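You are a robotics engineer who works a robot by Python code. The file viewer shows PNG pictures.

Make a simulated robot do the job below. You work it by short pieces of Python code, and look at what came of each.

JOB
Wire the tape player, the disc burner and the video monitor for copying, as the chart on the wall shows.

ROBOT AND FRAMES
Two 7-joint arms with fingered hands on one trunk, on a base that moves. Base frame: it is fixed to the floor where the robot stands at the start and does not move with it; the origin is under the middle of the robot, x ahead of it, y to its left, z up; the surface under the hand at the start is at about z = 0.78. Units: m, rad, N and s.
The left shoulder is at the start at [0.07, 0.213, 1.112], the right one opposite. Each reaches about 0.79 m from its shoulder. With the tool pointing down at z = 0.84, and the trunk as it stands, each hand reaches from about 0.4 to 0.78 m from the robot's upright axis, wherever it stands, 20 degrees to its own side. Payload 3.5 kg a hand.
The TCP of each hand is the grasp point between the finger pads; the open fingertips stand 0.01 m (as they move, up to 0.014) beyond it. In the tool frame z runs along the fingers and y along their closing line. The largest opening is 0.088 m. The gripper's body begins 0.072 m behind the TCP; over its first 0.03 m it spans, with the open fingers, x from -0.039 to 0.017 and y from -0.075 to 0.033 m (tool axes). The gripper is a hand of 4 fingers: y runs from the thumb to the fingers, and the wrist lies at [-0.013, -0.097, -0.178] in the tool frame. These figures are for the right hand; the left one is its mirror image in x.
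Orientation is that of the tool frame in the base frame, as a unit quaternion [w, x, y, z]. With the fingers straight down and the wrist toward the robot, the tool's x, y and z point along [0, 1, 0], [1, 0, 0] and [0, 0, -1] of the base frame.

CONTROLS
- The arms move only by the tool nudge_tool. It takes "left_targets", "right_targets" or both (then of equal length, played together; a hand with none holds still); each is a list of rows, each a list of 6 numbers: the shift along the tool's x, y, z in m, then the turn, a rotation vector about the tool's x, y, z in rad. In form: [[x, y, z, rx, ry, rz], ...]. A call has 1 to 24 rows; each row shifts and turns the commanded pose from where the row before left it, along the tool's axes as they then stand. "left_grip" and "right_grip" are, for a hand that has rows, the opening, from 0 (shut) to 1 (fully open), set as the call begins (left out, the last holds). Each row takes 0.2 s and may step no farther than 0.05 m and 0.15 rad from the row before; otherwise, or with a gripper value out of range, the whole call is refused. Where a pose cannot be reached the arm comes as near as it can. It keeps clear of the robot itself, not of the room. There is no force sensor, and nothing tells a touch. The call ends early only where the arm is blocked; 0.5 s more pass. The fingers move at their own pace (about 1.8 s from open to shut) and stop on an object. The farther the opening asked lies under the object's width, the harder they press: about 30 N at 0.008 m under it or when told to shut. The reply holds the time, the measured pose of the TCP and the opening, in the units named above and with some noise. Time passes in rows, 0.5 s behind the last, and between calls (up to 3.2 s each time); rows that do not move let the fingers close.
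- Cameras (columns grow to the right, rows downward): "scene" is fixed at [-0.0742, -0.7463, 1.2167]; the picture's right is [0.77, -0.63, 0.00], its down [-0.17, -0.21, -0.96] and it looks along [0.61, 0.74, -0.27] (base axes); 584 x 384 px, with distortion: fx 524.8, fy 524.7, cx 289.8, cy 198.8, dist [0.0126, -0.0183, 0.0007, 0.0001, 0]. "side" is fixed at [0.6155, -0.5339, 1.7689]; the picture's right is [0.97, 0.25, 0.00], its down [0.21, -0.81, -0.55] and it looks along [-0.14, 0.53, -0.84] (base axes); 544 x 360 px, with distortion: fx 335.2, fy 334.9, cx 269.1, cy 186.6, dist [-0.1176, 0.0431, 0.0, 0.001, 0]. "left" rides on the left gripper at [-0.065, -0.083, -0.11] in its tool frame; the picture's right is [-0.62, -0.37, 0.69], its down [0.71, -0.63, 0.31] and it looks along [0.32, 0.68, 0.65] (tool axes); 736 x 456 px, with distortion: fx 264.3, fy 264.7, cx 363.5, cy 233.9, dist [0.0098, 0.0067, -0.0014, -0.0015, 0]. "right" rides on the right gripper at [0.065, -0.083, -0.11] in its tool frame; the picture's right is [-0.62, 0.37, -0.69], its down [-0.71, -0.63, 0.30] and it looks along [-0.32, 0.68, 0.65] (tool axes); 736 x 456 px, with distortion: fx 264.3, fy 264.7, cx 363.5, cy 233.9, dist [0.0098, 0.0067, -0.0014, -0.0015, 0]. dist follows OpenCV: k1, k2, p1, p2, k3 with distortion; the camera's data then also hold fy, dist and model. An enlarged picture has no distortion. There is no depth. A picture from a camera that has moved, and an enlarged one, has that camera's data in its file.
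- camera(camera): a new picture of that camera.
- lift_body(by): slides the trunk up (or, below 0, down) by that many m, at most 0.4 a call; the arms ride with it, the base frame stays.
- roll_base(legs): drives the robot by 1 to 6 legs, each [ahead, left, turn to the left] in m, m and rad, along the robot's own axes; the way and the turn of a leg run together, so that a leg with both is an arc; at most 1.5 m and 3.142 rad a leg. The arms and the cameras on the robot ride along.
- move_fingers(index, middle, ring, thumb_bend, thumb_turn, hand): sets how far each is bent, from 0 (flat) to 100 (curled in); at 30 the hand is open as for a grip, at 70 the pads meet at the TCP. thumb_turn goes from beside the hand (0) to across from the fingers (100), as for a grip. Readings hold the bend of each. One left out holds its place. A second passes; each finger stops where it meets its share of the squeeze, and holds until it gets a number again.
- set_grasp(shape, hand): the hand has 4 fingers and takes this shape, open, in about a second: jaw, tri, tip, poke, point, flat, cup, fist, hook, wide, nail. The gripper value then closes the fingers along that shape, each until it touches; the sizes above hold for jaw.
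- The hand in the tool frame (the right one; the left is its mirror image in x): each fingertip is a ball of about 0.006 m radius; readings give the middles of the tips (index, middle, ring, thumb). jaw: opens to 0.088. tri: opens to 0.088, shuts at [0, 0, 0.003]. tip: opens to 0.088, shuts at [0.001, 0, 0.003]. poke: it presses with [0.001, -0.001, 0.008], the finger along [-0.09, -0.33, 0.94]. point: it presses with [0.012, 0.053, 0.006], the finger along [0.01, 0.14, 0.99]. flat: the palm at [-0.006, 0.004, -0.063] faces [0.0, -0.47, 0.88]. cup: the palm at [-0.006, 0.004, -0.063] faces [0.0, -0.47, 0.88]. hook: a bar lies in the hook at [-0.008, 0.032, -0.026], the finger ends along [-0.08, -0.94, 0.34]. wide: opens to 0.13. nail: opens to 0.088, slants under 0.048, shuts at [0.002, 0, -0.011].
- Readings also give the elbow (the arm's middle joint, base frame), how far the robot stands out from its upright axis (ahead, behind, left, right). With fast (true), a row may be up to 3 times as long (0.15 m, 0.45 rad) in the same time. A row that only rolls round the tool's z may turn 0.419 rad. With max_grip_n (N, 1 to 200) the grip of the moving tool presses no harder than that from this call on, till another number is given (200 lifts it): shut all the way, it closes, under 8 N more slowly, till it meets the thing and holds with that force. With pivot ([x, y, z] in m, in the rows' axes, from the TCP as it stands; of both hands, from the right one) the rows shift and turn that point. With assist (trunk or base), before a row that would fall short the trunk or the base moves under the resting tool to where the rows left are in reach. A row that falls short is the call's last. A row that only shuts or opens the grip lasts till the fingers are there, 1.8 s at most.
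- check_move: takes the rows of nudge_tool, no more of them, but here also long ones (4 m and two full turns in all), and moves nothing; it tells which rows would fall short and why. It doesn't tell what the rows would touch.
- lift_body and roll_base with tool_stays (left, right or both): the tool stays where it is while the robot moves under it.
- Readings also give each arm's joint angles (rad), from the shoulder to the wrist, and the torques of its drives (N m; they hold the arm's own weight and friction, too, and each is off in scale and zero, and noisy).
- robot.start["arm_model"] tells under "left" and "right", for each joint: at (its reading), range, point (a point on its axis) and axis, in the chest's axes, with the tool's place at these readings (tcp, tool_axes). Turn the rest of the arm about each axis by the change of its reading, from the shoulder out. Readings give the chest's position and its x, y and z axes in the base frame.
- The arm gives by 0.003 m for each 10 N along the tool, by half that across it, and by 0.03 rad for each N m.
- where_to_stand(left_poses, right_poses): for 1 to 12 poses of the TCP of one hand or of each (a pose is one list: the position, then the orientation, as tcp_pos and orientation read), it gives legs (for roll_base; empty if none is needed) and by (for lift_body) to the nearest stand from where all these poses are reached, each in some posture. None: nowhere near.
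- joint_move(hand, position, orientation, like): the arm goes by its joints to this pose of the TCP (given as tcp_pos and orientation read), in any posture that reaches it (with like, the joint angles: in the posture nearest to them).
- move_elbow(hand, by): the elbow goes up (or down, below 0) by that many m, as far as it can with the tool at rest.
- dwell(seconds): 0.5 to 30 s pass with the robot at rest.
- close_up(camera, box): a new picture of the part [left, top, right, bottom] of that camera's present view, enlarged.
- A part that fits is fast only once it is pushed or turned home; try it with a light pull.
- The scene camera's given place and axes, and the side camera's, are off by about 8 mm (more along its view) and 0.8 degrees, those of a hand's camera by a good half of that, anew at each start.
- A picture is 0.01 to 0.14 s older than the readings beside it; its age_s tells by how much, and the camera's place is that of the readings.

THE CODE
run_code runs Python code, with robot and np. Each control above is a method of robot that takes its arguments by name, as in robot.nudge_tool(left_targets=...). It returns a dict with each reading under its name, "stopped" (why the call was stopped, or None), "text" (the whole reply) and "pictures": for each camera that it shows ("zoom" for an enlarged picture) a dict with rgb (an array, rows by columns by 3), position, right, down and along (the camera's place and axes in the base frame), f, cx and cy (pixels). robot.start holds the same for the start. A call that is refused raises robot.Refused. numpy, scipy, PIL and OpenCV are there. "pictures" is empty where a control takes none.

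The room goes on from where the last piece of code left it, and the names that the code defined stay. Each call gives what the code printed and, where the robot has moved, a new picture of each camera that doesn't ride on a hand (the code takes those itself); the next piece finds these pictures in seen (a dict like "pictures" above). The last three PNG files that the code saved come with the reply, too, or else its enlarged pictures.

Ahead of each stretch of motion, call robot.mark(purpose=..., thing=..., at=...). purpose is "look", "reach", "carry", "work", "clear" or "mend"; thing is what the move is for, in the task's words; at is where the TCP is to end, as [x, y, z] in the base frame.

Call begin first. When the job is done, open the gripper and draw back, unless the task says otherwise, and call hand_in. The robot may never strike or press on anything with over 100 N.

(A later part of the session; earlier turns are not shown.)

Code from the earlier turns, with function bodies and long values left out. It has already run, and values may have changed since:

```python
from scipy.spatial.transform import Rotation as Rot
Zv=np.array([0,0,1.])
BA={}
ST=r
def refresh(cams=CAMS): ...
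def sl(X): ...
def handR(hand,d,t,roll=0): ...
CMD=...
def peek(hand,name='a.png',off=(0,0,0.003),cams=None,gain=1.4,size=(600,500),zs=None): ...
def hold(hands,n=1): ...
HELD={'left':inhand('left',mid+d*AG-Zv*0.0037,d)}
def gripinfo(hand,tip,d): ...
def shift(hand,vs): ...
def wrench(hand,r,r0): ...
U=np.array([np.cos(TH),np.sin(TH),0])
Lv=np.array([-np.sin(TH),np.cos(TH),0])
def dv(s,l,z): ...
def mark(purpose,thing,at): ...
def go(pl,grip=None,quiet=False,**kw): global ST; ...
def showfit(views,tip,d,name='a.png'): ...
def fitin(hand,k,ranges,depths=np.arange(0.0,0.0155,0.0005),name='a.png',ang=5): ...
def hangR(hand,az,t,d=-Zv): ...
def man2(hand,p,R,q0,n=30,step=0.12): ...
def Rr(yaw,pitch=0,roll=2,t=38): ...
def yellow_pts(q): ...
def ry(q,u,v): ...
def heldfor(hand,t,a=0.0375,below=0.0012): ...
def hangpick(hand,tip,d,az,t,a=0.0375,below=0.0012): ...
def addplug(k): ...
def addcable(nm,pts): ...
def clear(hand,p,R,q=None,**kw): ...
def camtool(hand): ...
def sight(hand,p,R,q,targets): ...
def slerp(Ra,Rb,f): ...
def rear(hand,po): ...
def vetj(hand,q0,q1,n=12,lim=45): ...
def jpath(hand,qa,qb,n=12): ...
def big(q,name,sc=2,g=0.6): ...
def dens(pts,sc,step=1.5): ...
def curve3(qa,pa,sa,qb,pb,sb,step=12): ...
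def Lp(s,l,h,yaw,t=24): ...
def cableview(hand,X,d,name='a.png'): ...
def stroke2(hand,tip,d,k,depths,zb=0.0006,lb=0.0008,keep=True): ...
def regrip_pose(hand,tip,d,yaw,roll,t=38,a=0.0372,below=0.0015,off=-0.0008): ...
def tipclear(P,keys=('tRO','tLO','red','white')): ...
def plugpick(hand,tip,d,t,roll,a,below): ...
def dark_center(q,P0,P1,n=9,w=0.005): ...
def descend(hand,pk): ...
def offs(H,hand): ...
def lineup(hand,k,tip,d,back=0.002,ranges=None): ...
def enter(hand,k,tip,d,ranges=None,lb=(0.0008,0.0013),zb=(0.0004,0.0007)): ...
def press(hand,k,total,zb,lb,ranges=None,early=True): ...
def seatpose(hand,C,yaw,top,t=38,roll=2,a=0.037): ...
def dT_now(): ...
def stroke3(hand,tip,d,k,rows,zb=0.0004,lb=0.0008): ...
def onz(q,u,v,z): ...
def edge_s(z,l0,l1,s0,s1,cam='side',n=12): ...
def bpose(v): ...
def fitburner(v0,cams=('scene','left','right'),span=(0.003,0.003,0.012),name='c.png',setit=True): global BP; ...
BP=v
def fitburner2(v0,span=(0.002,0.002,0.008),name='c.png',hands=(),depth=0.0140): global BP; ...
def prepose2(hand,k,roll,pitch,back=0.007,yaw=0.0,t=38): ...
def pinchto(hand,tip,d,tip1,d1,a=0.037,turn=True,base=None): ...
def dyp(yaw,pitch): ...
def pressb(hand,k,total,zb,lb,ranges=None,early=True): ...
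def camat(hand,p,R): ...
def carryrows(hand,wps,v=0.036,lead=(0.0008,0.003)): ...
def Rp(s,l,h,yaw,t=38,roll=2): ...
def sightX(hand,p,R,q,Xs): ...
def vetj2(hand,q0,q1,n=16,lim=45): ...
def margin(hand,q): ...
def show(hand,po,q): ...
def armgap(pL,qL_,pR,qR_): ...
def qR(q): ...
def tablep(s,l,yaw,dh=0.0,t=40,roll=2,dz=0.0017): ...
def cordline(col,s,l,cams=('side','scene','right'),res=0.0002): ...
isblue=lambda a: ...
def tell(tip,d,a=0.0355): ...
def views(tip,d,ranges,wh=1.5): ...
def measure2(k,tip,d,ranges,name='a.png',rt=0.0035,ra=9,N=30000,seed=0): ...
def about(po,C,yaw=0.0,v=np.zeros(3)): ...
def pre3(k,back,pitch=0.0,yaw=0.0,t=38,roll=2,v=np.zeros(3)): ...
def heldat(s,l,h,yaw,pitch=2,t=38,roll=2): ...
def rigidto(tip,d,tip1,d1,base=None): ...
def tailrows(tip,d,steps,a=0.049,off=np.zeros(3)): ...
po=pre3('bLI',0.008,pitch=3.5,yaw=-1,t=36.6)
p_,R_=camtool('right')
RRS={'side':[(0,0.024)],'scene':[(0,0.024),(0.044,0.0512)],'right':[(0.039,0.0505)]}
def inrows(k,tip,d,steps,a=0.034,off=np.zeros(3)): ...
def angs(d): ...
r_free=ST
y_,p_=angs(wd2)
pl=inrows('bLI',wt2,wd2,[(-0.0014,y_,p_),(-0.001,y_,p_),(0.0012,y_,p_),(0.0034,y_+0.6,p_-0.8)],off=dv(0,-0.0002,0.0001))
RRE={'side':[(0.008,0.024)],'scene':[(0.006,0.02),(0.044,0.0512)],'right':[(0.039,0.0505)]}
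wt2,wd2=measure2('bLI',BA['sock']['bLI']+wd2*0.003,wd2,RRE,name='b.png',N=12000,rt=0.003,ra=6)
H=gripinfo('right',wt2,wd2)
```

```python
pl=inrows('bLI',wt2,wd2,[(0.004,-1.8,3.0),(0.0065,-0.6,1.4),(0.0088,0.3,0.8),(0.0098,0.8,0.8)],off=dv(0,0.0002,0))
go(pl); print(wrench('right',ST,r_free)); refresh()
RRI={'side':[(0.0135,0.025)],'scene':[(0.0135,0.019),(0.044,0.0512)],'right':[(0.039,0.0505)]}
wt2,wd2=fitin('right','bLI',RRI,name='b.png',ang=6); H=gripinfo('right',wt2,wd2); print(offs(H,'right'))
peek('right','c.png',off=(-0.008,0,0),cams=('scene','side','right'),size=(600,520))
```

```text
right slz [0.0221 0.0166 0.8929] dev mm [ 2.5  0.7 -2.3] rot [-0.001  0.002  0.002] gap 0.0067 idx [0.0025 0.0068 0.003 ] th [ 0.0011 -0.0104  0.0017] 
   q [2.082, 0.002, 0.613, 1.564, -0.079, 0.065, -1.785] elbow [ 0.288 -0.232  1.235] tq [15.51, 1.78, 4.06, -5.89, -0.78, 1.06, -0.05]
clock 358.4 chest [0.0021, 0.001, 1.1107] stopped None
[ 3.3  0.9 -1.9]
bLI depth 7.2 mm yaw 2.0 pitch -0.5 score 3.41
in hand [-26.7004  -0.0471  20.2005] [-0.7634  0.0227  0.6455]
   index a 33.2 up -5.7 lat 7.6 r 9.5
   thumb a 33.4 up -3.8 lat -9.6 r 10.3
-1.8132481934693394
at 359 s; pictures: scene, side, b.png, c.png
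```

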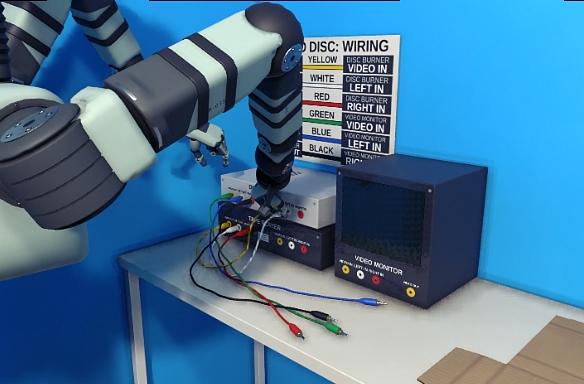

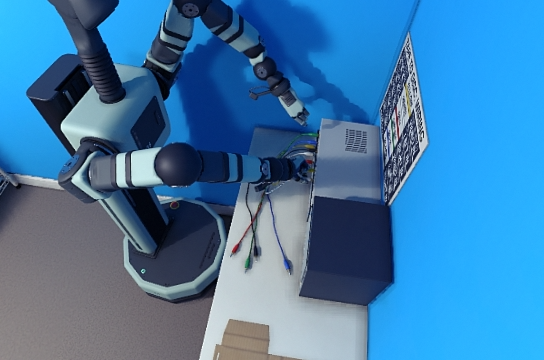

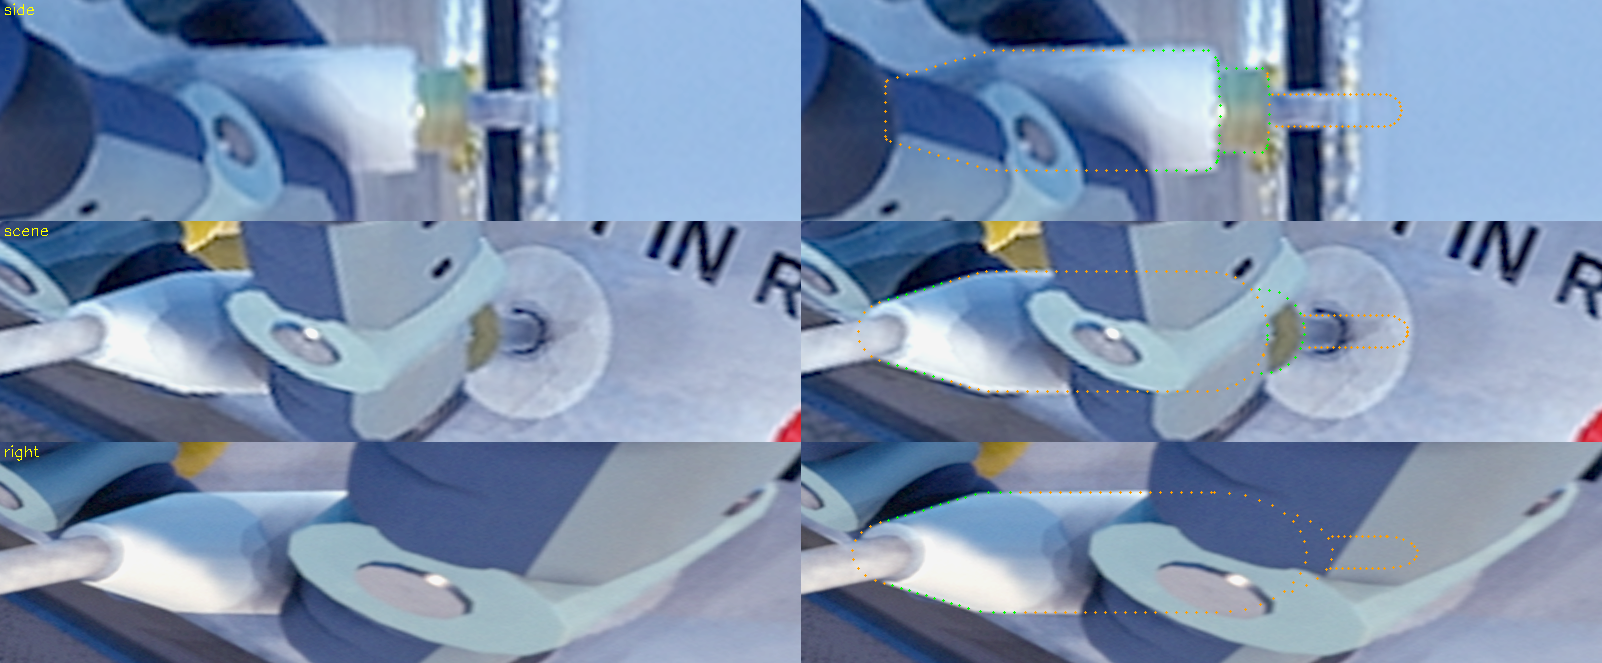

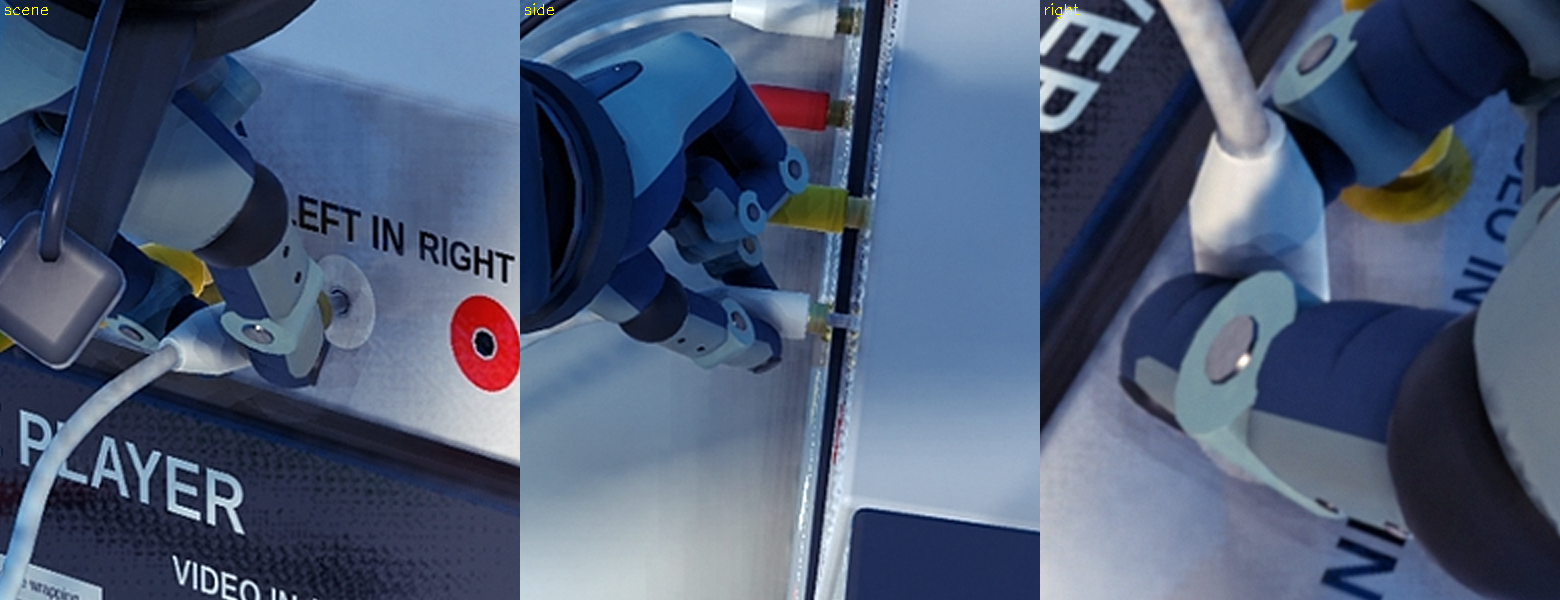

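```python
go(shift('right',[U*0.0012+dv(0,0.0004,-0.0002)]),grip={'right':0.0},max_grip_n=30)
wt2,wd2=pressb('right','bLI',0.0075,-0.0002,0.0,RRI)
peek('right','c.png',off=(-0.008,0,0),cams=('scene','side','right'),size=(600,520))
```

```text
right slz [0.0219 0.0176 0.8938] dev mm [ 3.5  1.3 -1.2] rot [-0.002  0.004  0.003] gap 0.0042 idx [0.0013 0.0077 0.003 ] th [ 0.0006 -0.0079  0.0018] 
   q [2.079, 0.0, 0.613, 1.557, -0.079, 0.059, -1.785] elbow [ 0.289 -0.23   1.233] tq [15.67, 2.36, 3.41, -6.44, -0.82, 1.39, -0.22]
clock 359.6 chest [0.002, 0.0014, 1.1107] stopped None
right slz [0.0188 0.0173 0.8936] dev mm [ 7.9  1.1 -1.2] rot [-0.004  0.012  0.009] gap 0.0035 idx [0.0013 0.0077 0.003 ] th [ 0.0033 -0.0069  0.0005] 
   q [2.066, -0.005, 0.611, 1.525, -0.082, 0.033, -1.785] elbow [ 0.288 -0.23   1.23 ] tq [17.89, 4.11, 2.67, -9.69, -0.57, 2.73, -0.38]
clock 360.8 chest [0.001, 0.0006, 1.1118] stopped None
force [12.7  0.8 -2.6]
burner ds -4.56 dl 1.93 mm turn -0.88 deg
bLI depth 8.1 mm yaw -4.2 pitch -1.2 score 3.45
in hand [-25.5916  -2.9818  17.6187] [-0.7543 -0.0934  0.6499]
   index a 30.8 up -6.5 lat 7.8 r 10.2
   thumb a 32.6 up -5.9 lat -7.0 r 9.1
offset -3.3
at 361 s; pictures: scene, side, a.png, c.png
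```

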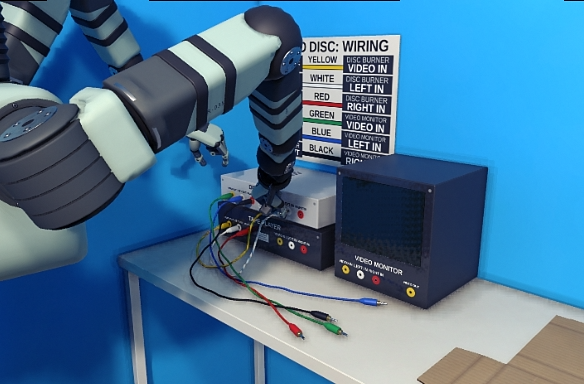

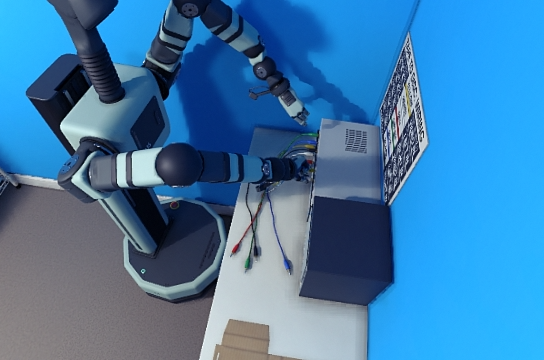

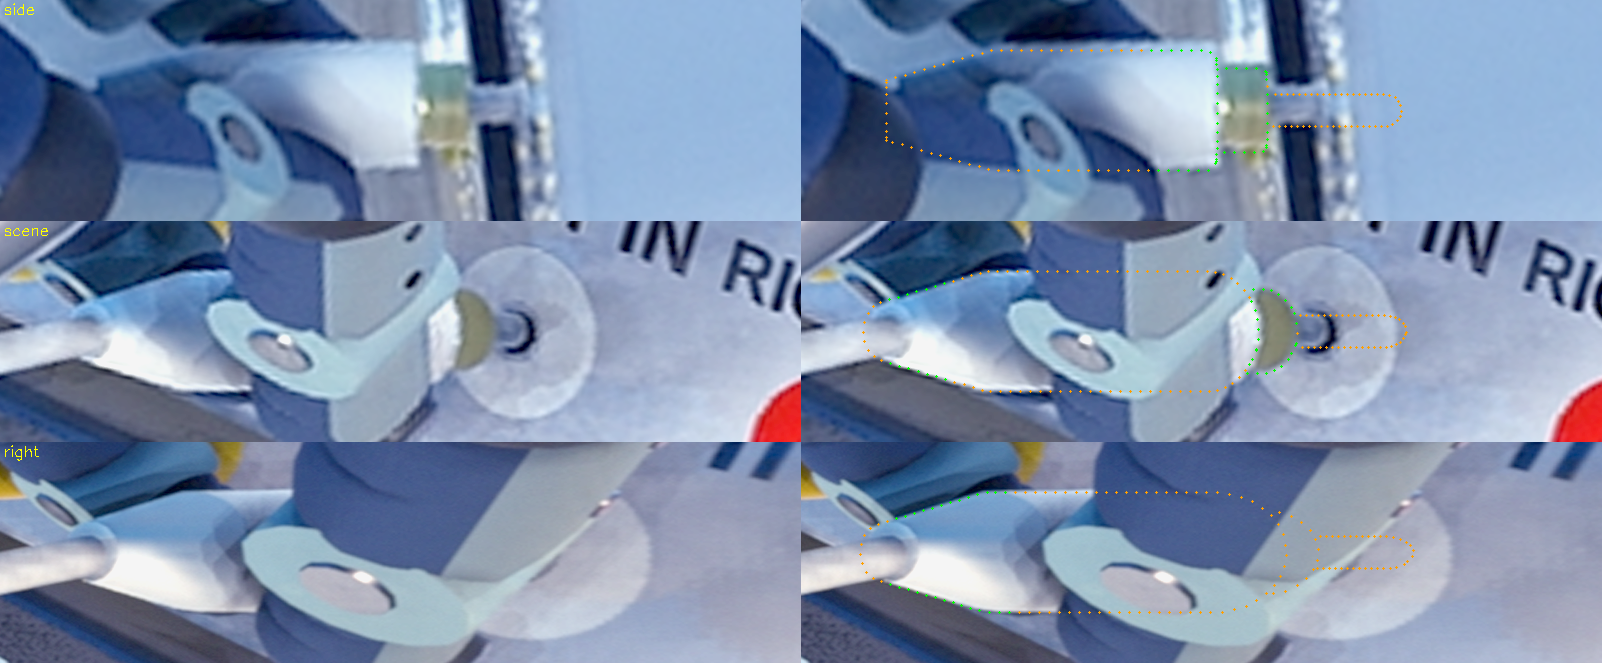

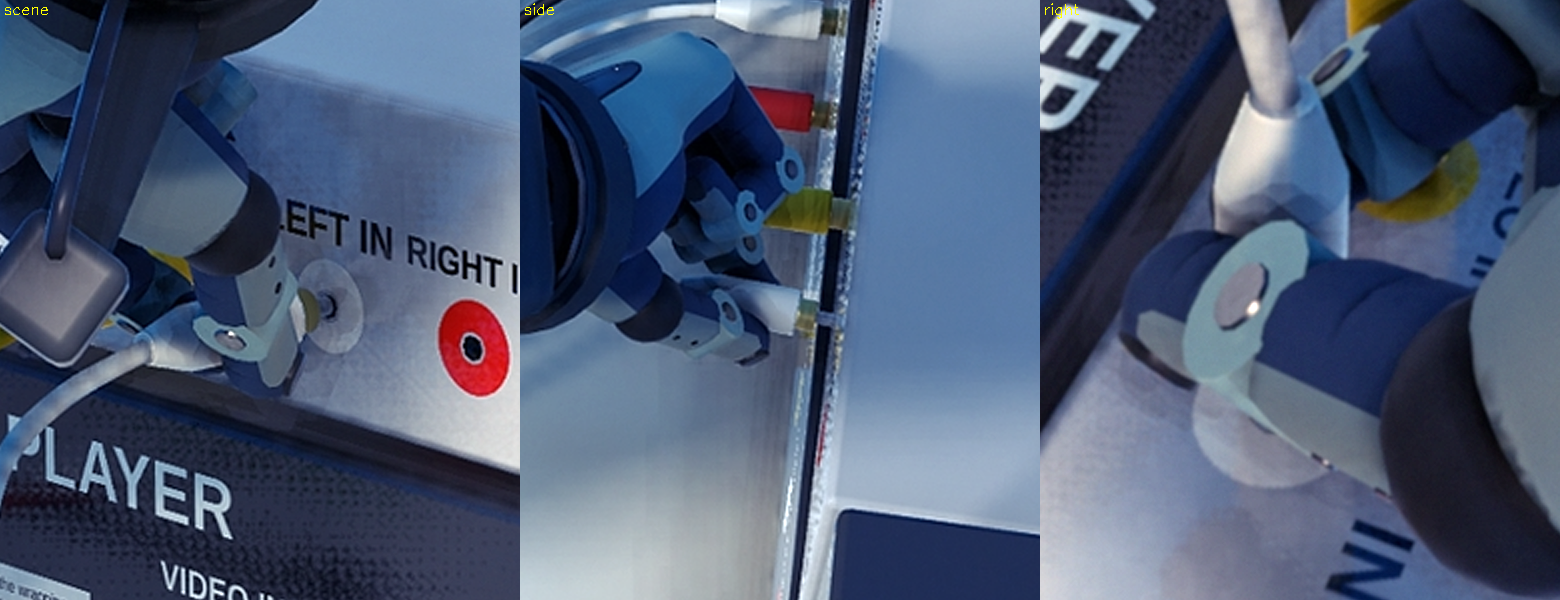

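```python
wt2,wd2=pressb('right','bLI',0.003,-0.0007,-0.0023,RRI)
```

```text
right slz [0.0113 0.0134 0.8878] dev mm [ 3.4 -0.6 -6.3] rot [-0.009  0.006  0.01 ] gap 0.0035 idx [0.0019 0.0017 0.0007] th [ 0.0075 -0.0012 -0.001 ] 
   q [2.051, -0.005, 0.6, 1.508, -0.089, 0.031, -1.798] elbow [ 0.287 -0.233  1.227] tq [19.83, 3.0, 5.73, -9.1, -2.08, 2.26, -0.15]
clock 361.8 chest [0.0043, 0.0006, 1.1118] stopped None
force [ 6.2 -0.6 -9.2]
burner ds -6.54 dl -1.31 mm turn 0.08 deg
bLI depth 8.7 mm yaw -3.8 pitch -6.2 score 3.10
in hand [-26.1361  -1.9719  11.6459] [-0.6931 -0.0779  0.7167]
   index a 27.6 up -12.5 lat 1.5 r 12.6
   thumb a 32.4 up -15.4 lat -1.8 r 15.5
offset -10.7
at 362 s; pictures: scene, side, c.png, a.png
```

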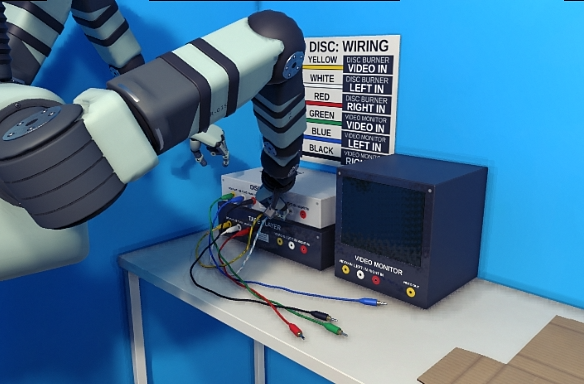

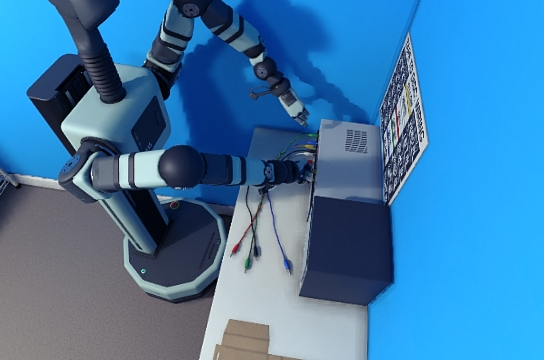

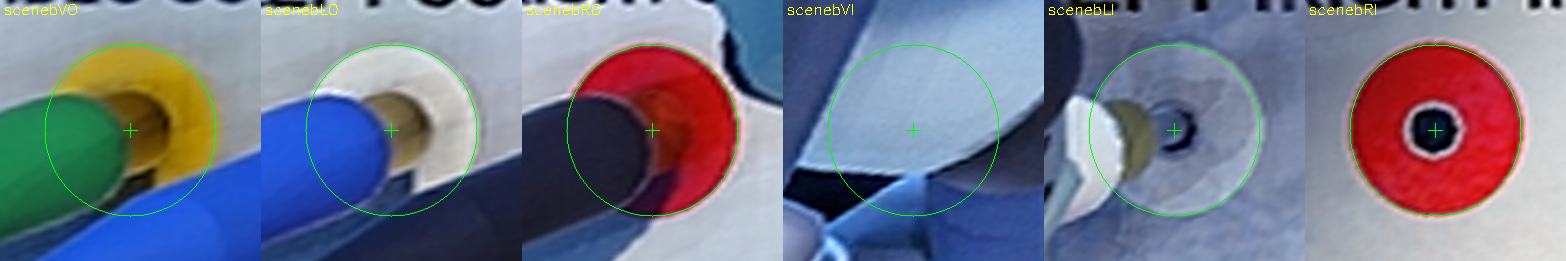

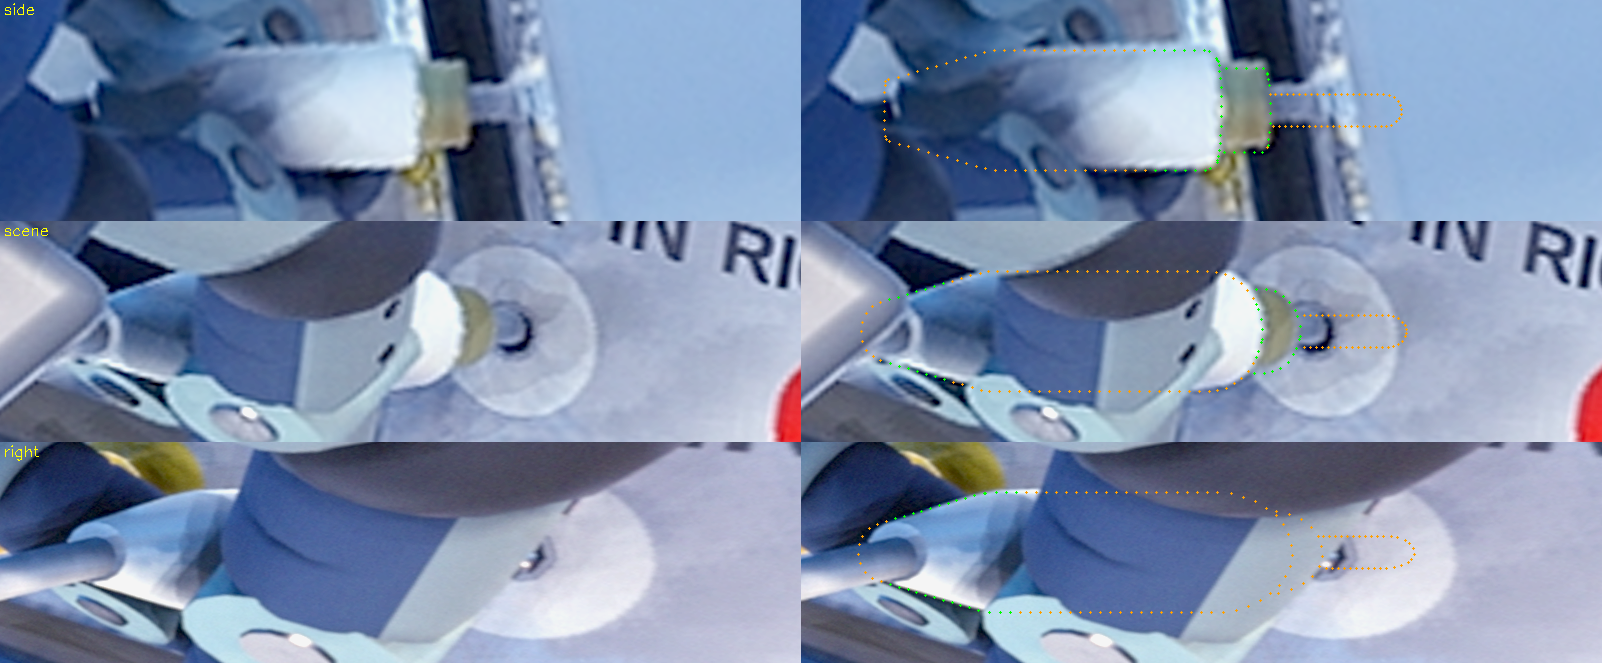

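```python
S=BA['sock']['bLI']; dep=0.0087
def socketgrip(k,dep,a=0.0355,below=0.0022,off=-0.0002,t=40,roll=2,bias=dv(0.0008,0.0003,-0.0012)):
    R=handR('right',U,t,roll); G=BA['sock'][k]+U*(dep-a)-Zv*below
    return (G-R@np.array([0,off,0.003])-bias,R)
po=socketgrip('bLI',dep); print(sl(po[0]),sl(CMD['right'][0]),Rot.from_matrix(po[1]@CMD['right'][1].T).as_rotvec())
c0=tuple(CMD['right']); mid1=(c0[0]+dv(0.005,0,-0.003),c0[1])
mark('mend','white plug, gripped anew in the disc burner LEFT IN',po[0])
go({'right':[mid1,mid1,(mid1[0]*0.4+po[0]*0.6,slerp(c0[1],po[1],0.6)),po]},grip={'right':0.165}); r_free=ST; refresh()
fitburner2(BP,span=(0.002,0.002,0.008))
wt2,wd2=fitin('right','bLI',RRI,name='b.png',ang=6); H=gripinfo('right',wt2,wd2); print(offs(H,'right'))
peek('right','a.png',off=(-0.008,0,0),cams=('scene','side','right'),size=(600,520))
```

```text
[0.0211 0.0131 0.8961] [0.0079 0.014  0.8941] [ 0.0015  0.0014 -0.0094]
right slz [0.022  0.0139 0.8962] dev mm [0.9 0.7 0.1] rot [-0.006  0.001  0.001] gap 0.0163 idx [0.0008 0.0096 0.0025] th [ 0.0085 -0.0088  0.0008] 
   q [2.091, 0.005, 0.607, 1.578, -0.079, 0.077, -1.78] elbow [ 0.294 -0.233  1.236] tq [15.54, 1.93, 4.21, -4.69, -1.17, 0.5, -0.02]
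clock 363.1 chest [0.0044, 0.0009, 1.1119] stopped None
burner ds -6.62 dl -1.23 mm turn 0.16 deg
bLI depth 8.4 mm yaw -2.0 pitch -5.0 score 3.39
in hand [-29.2248  -1.0997  24.3981] [-0.707  -0.0356  0.7063]
   index a 37.1 up -5.7 lat 9.4 r 11.0
   thumb a 43.1 up -10.0 lat -9.2 r 13.6
-3.3935205547508915
at 363 s; pictures: scene, side, c.png, b.png, a.png
```

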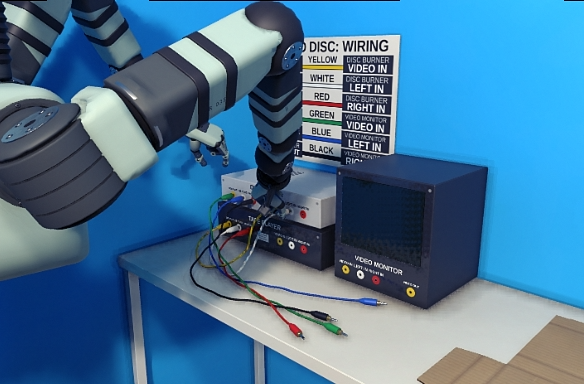

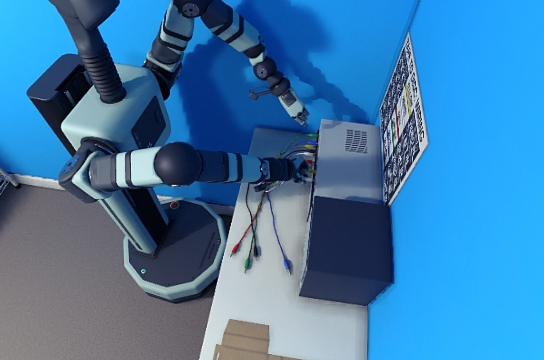

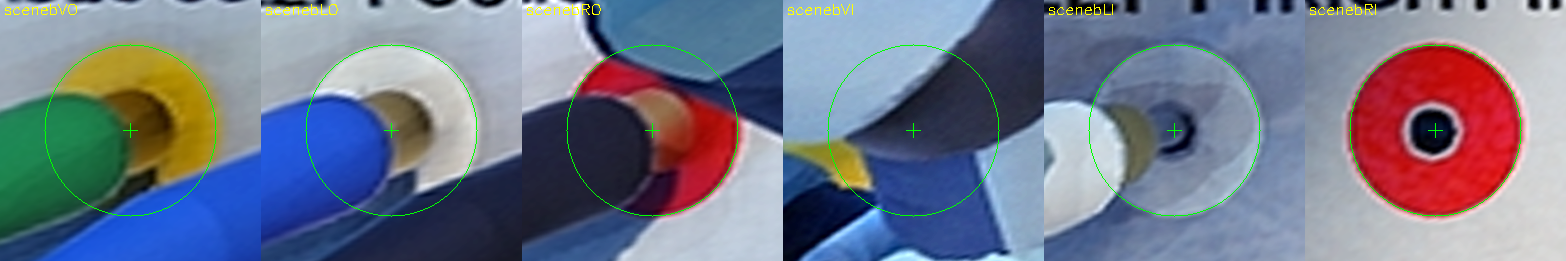

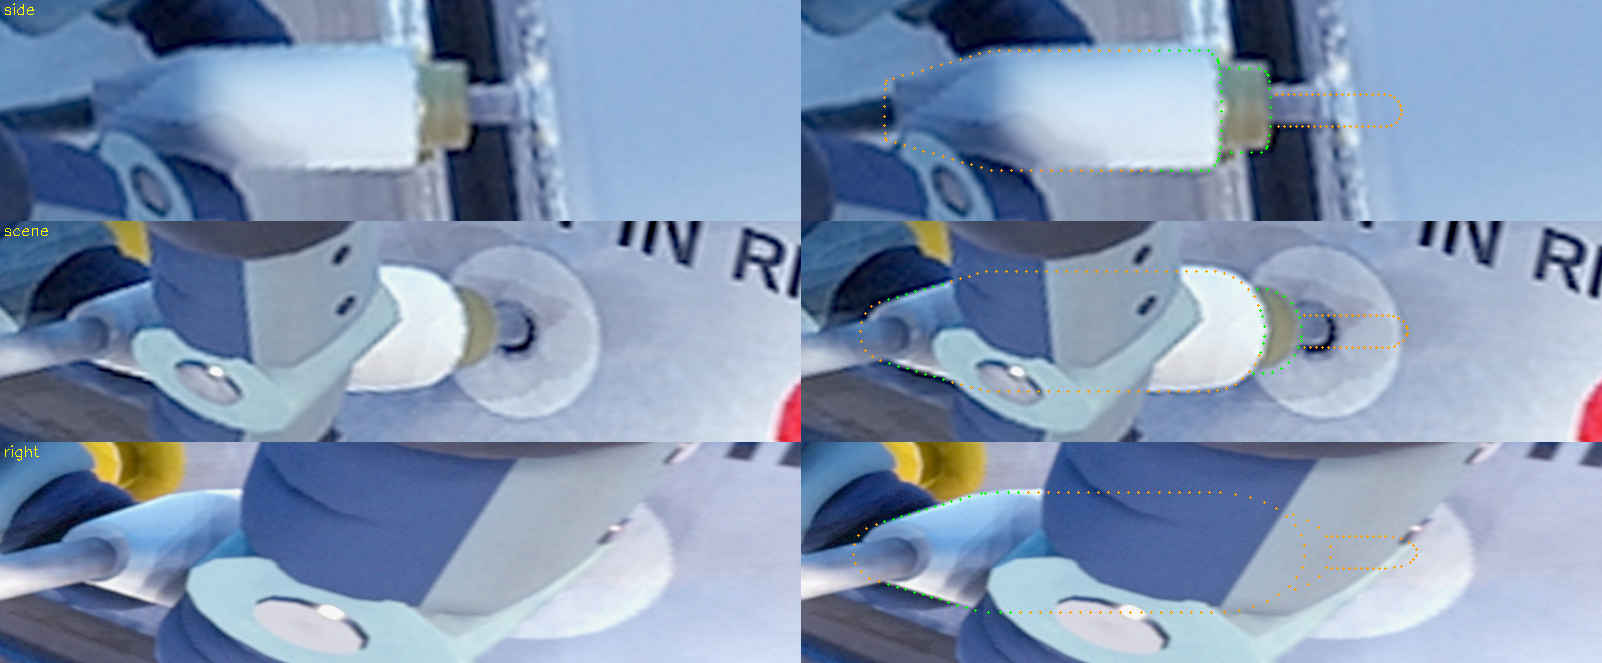

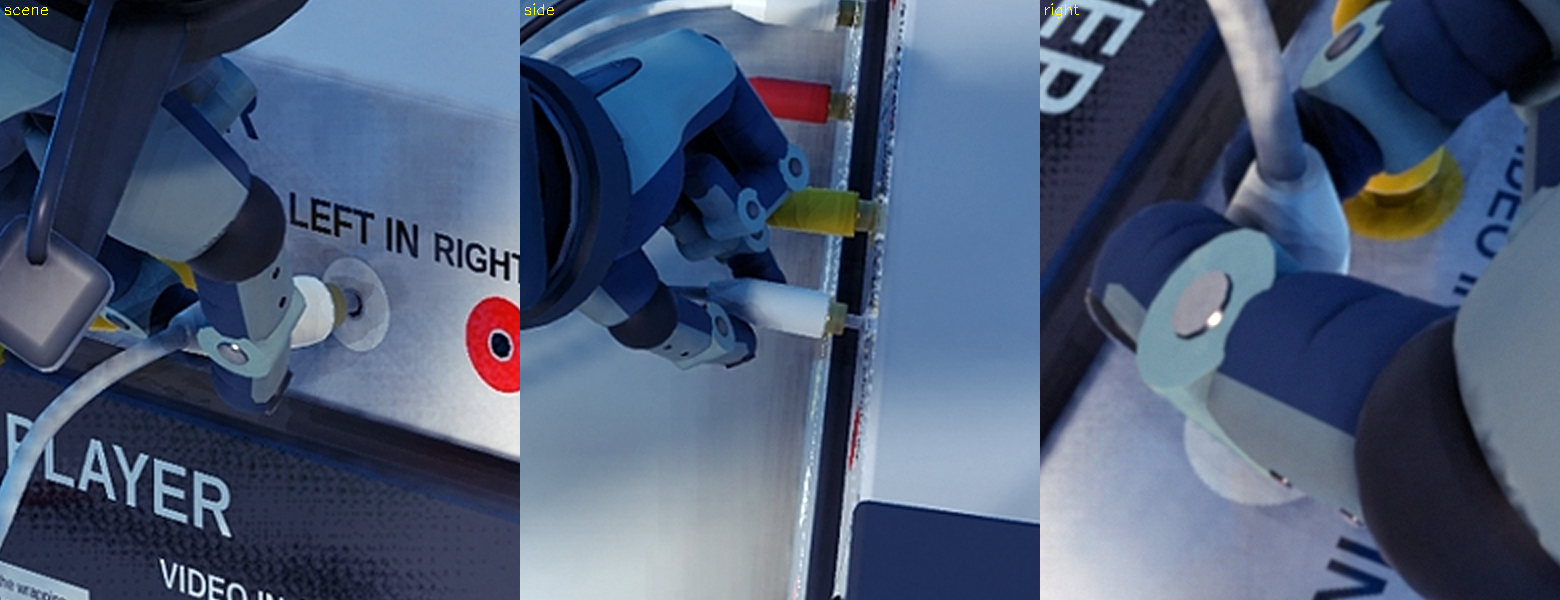

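```python
go(shift('right',[dv(0,-0.002,0),dv(-0.001,-0.0055,0.0005)]),grip={'right':0.3}); r_free=ST; refresh()
wt2,wd2=fitin('right','bLI',{'side':[(0.0135,0.03)],'scene':[(0.0135,0.019),(0.044,0.0512)],'right':[(0.036,0.0505)]},name='b.png',ang=6); H=gripinfo('right',wt2,wd2); print(offs(H,'right'))
peek('right','a.png',off=(-0.008,0,0),cams=('scene','side','right'),size=(600,520))
p_,R_=camtool('right'); print(sl(p_)-sl(CMD['right'][0]))
```

```text
right slz [0.0199 0.0084 0.8961] dev mm [-0.2  0.8 -0.5] rot [-0.006  0.001  0.001] gap 0.028 idx [-0.0001  0.019   0.0032] th [-0.0002 -0.0195  0.0017] 
   q [2.094, 0.017, 0.6, 1.578, -0.087, 0.068, -1.787] elbow [ 0.291 -0.237  1.24 ] tq [14.52, 1.75, 3.4, -3.13, -0.98, 0.25, -0.01]
clock 364.0 chest [0.0043, 0.0008, 1.1118] stopped None
bLI depth 8.2 mm yaw 0.0 pitch -0.5 score 3.29
in hand [-27.9909   4.9356  23.4206] [-0.7619 -0.0037  0.6477]
   index a 34.4 up -2.7 lat 13.9 r 14.2
   thumb a 35.2 up -1.4 lat -24.6 r 24.6
-0.283977831629631
[ 0.0012  0.0005 -0.0016]
at 364 s; pictures: scene, side, b.png, a.png
```

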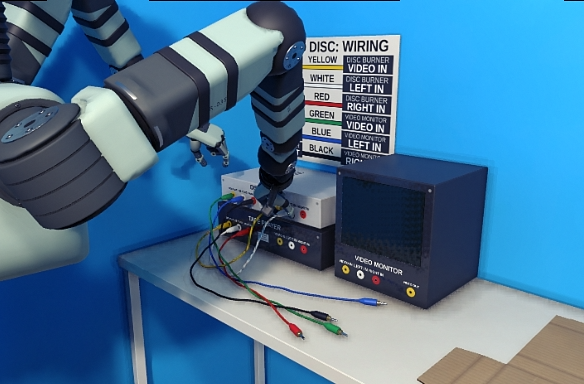

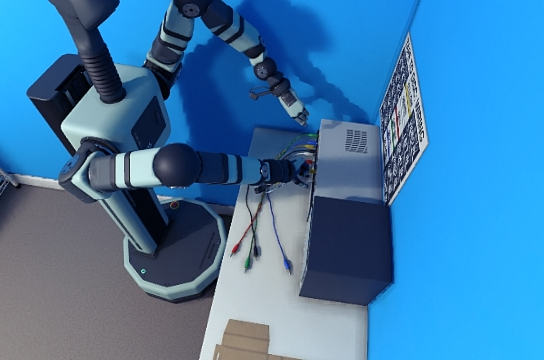

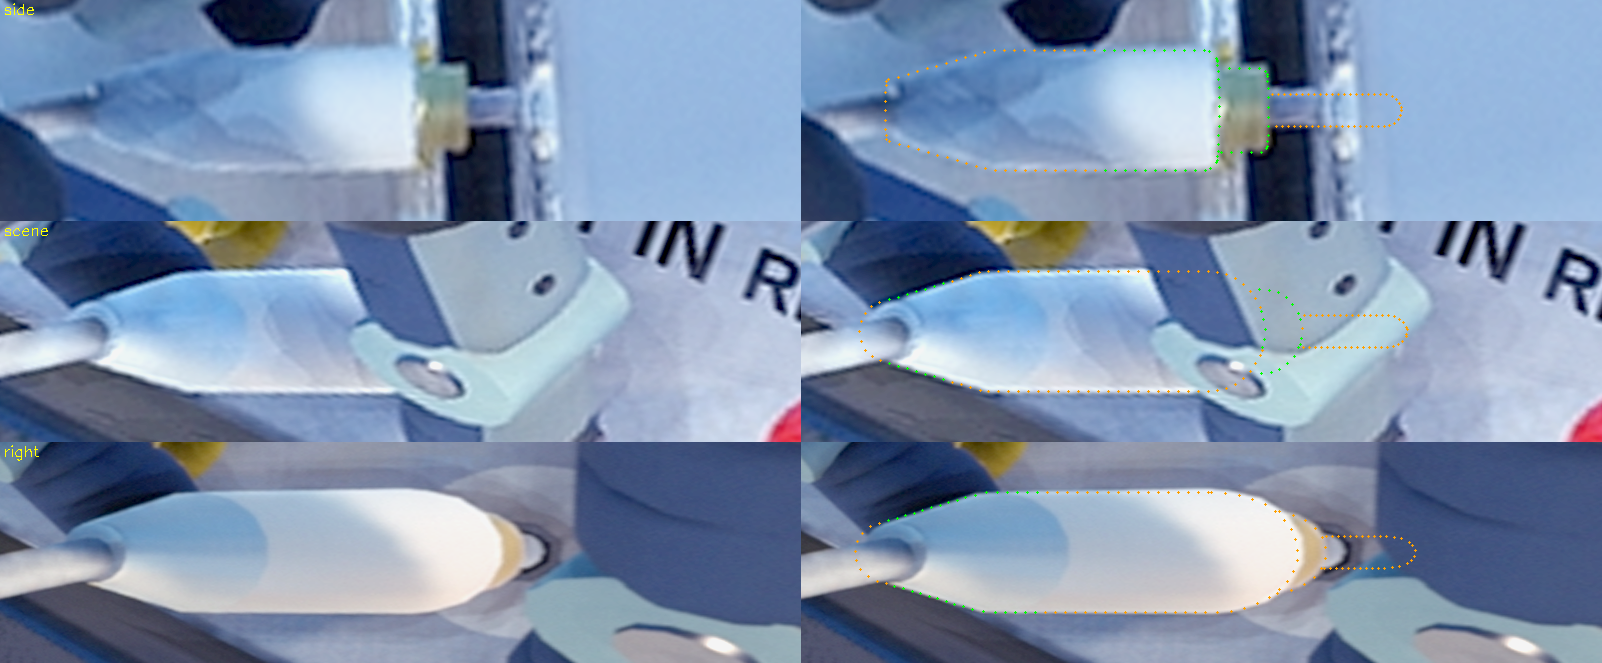

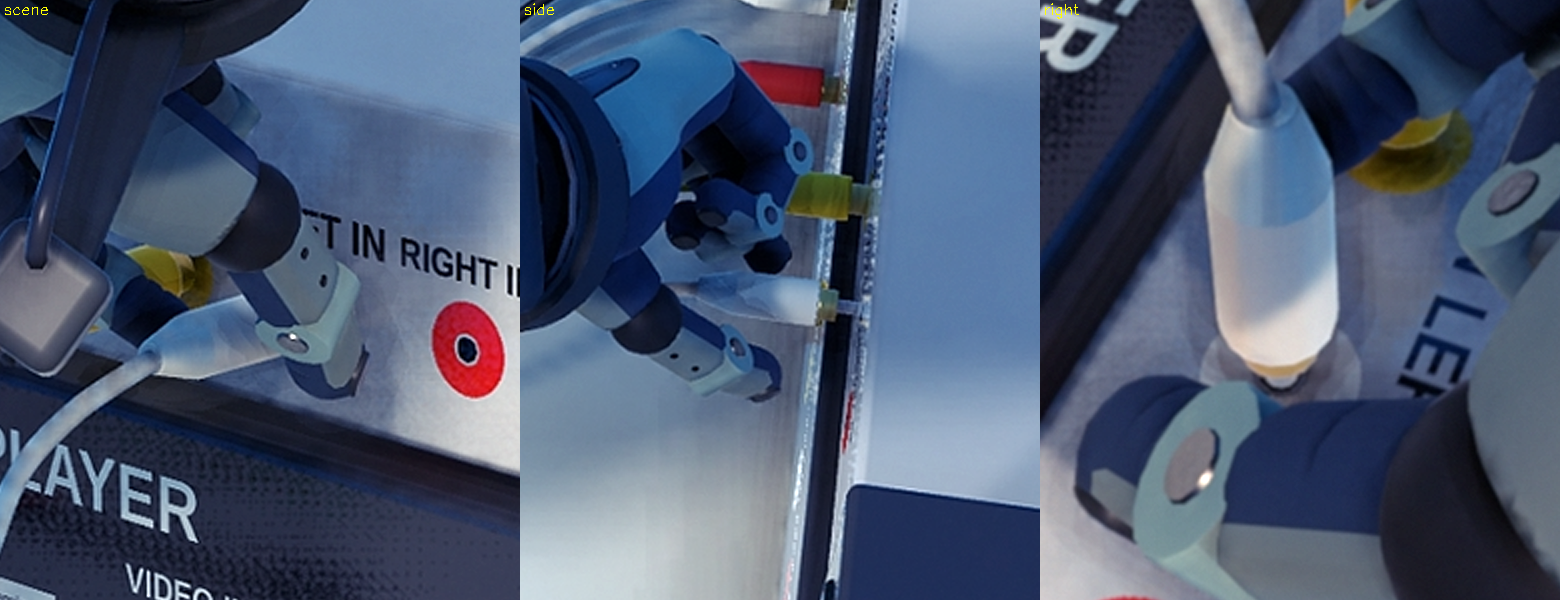

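```python
go(shift('right',[dv(0.0004,0.0035,0.0002),dv(0.0007,0.0054,0.0003)]),grip={'right':0.18},quiet=True)
go(hold(['right'],1),grip={'right':0.0},max_grip_n=30); print(wrench('right',ST,r_free)); refresh()
wt2,wd2=fitin('right','bLI',RRI,name='b.png',ang=6); H=gripinfo('right',wt2,wd2); print(offs(H,'right'))
```

```text
right slz [0.0209 0.0133 0.8974] dev mm [0.1 0.3 0.5] rot [-0.005  0.001 -0.   ] gap 0.0127 idx [0.0013 0.0089 0.0018] th [-0.0006 -0.0087  0.0005] 
   q [2.094, 0.003, 0.607, 1.574, -0.079, 0.072, -1.775] elbow [ 0.292 -0.233  1.238] tq [14.52, 0.94, 3.56, -3.63, -0.87, 0.44, 0.01]
clock 365.7 chest [0.004, 0.0004, 1.1118] stopped None
[ 2.3 -1.2  1.6]
bLI depth 7.8 mm yaw 0.5 pitch 2.2 score 3.83
in hand [-28.1383   0.1065  24.2408] [-0.7923  0.0039  0.6102]
   index a 37.0 up -0.2 lat 8.9 r 8.9
   thumb a 36.3 up 2.0 lat -8.7 r 8.9
2.0354326435601604
at 366 s; pictures: scene, side, b.png
```

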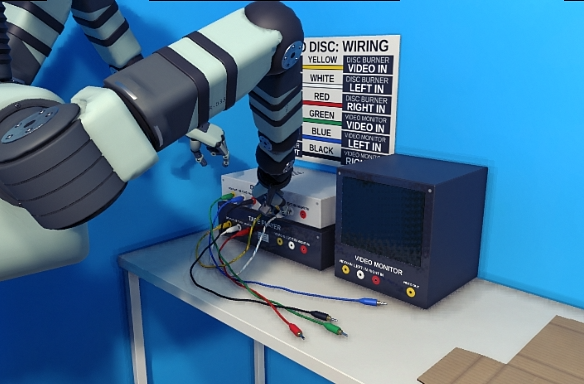

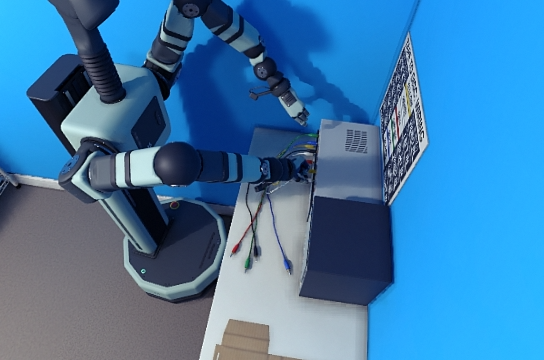

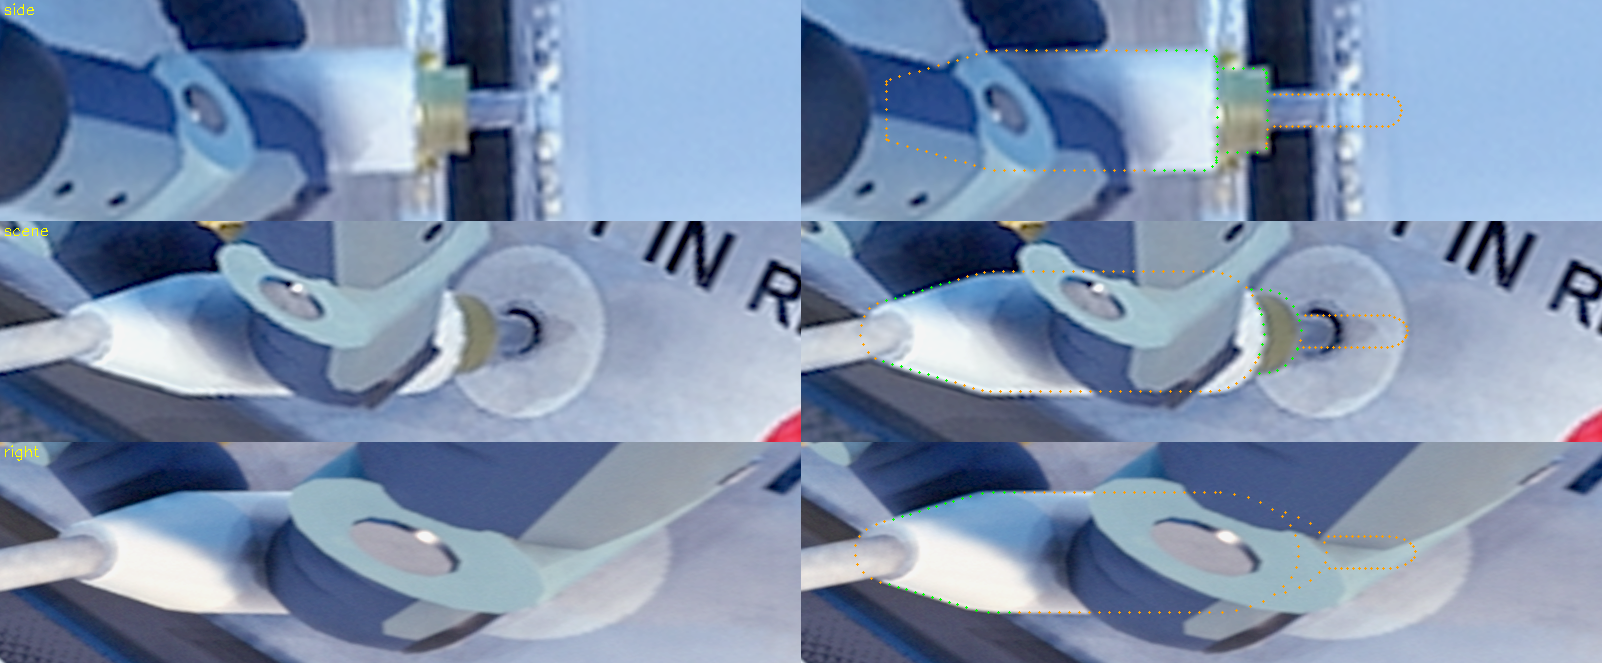

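```python
go(shift('right',[dv(0,0,-0.0005),dv(0,0,-0.0022),dv(0,0,-0.0036)]),grip={'right':0.0},max_grip_n=3.2); print(wrench('right',ST,r_free)); refresh()
wt2,wd2=fitin('right','bLI',RRI,name='b.png',ang=6); H=gripinfo('right',wt2,wd2); print(offs(H,'right'))
```

```text
right slz [0.0203 0.0135 0.8929] dev mm [-0.4  0.5 -0.4] rot [-0.006  0.001  0.001] gap 0.0142 idx [0.0007 0.011  0.0031] th [ 0.0027 -0.0115  0.0024] 
   q [2.082, 0.0, 0.602, 1.564, -0.084, 0.073, -1.78] elbow [ 0.287 -0.233  1.233] tq [13.6, 0.93, 3.26, -3.79, -0.86, 0.32, 0.02]
clock 366.8 chest [0.0041, 0.0008, 1.1118] stopped None
[ 3.  -1.9  3.2]
bLI depth 7.6 mm yaw -0.5 pitch 3.5 score 3.74
in hand [-29.9989  -0.8112  19.9183] [-0.805  -0.0156  0.5931]
   index a 34.9 up -4.7 lat 11.3 r 12.2
   thumb a 36.5 up -5.3 lat -11.3 r 12.4
-1.7593241826358506
at 367 s; pictures: scene, side, b.png
```

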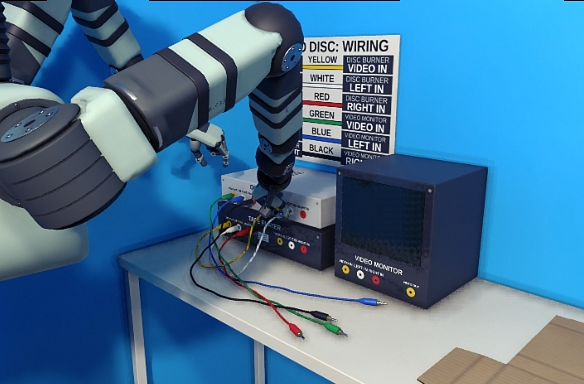

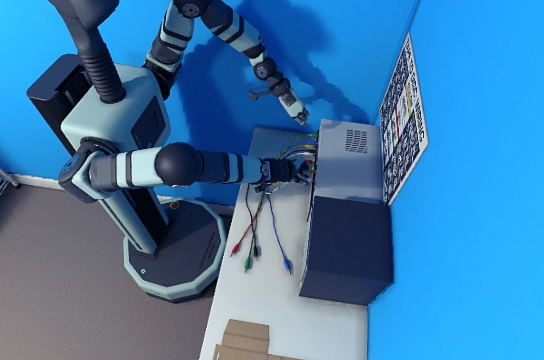

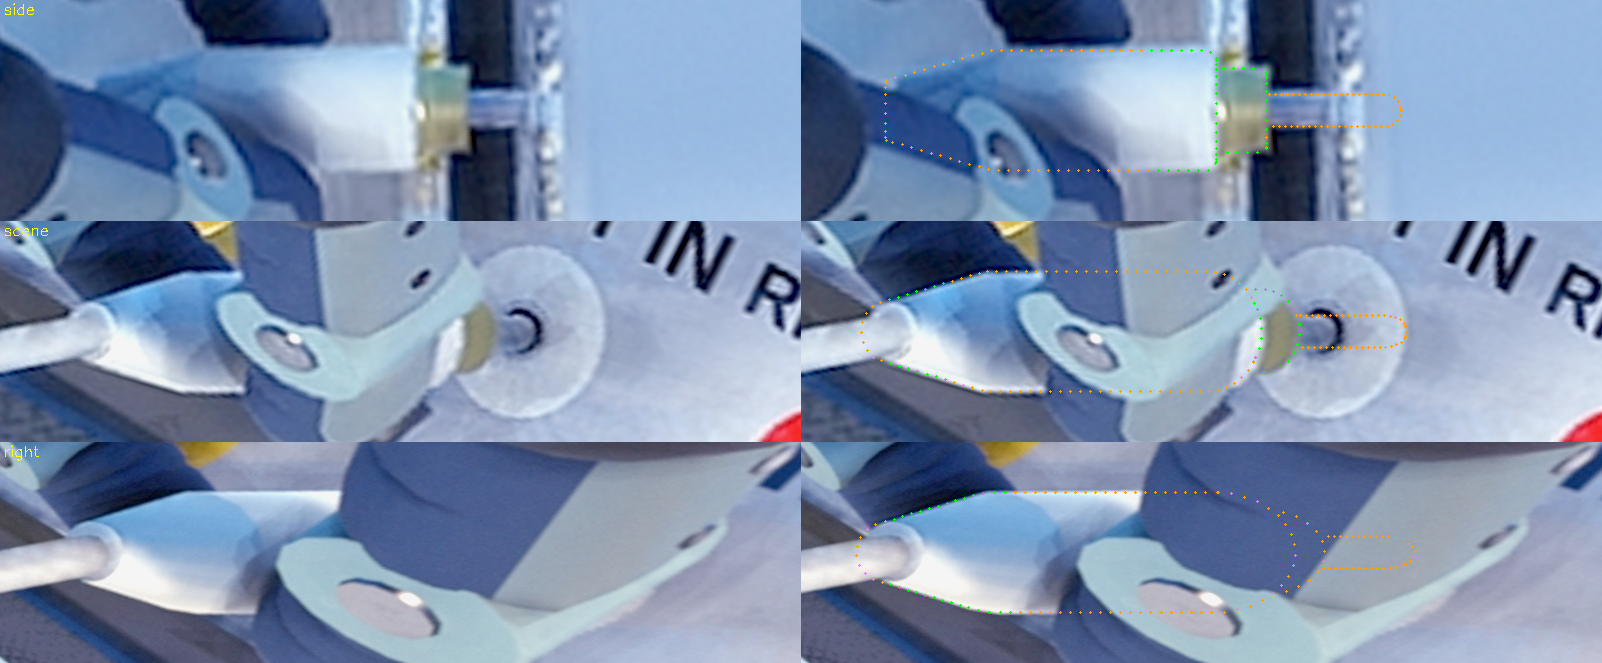

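```python
mark('work','white plug into the disc burner LEFT IN',CMD['right'][0]+U*0.007)
go(shift('right',[dv(-0.001,-0.0003,0.0014),dv(-0.0025,-0.0006,0.0021)]),grip={'right':0.0},max_grip_n=30); print(wrench('right',ST,r_free)); refresh()
wt2,wd2=fitin('right','bLI',RRI,name='b.png',ang=6); H=gripinfo('right',wt2,wd2); print(offs(H,'right'))
```

```text
right slz [0.0201 0.0143 0.8949] dev mm [ 1.8  1.8 -0.5] rot [-0.006  0.001  0.003] gap 0.0118 idx [0.0021 0.0091 0.002 ] th [ 0.0023 -0.0088  0.0011] 
   q [2.086, 0.002, 0.604, 1.562, -0.082, 0.065, -1.778] elbow [ 0.292 -0.234  1.237] tq [14.96, 1.92, 4.13, -4.92, -1.01, 0.75, -0.03]
clock 367.7 chest [0.0038, 0.0007, 1.1118] stopped None
[ 3.7 -1.4  0.4]
bLI depth 7.9 mm yaw -1.5 pitch -2.0 score 3.75
in hand [-27.7567  -0.3173  21.9361] [-0.743  -0.0301  0.6686]
   index a 35.8 up -5.2 lat 8.3 r 9.8
   thumb a 36.0 up -4.6 lat -9.6 r 10.6
-2.2589413381302084
at 368 s; pictures: scene, side, b.png
```

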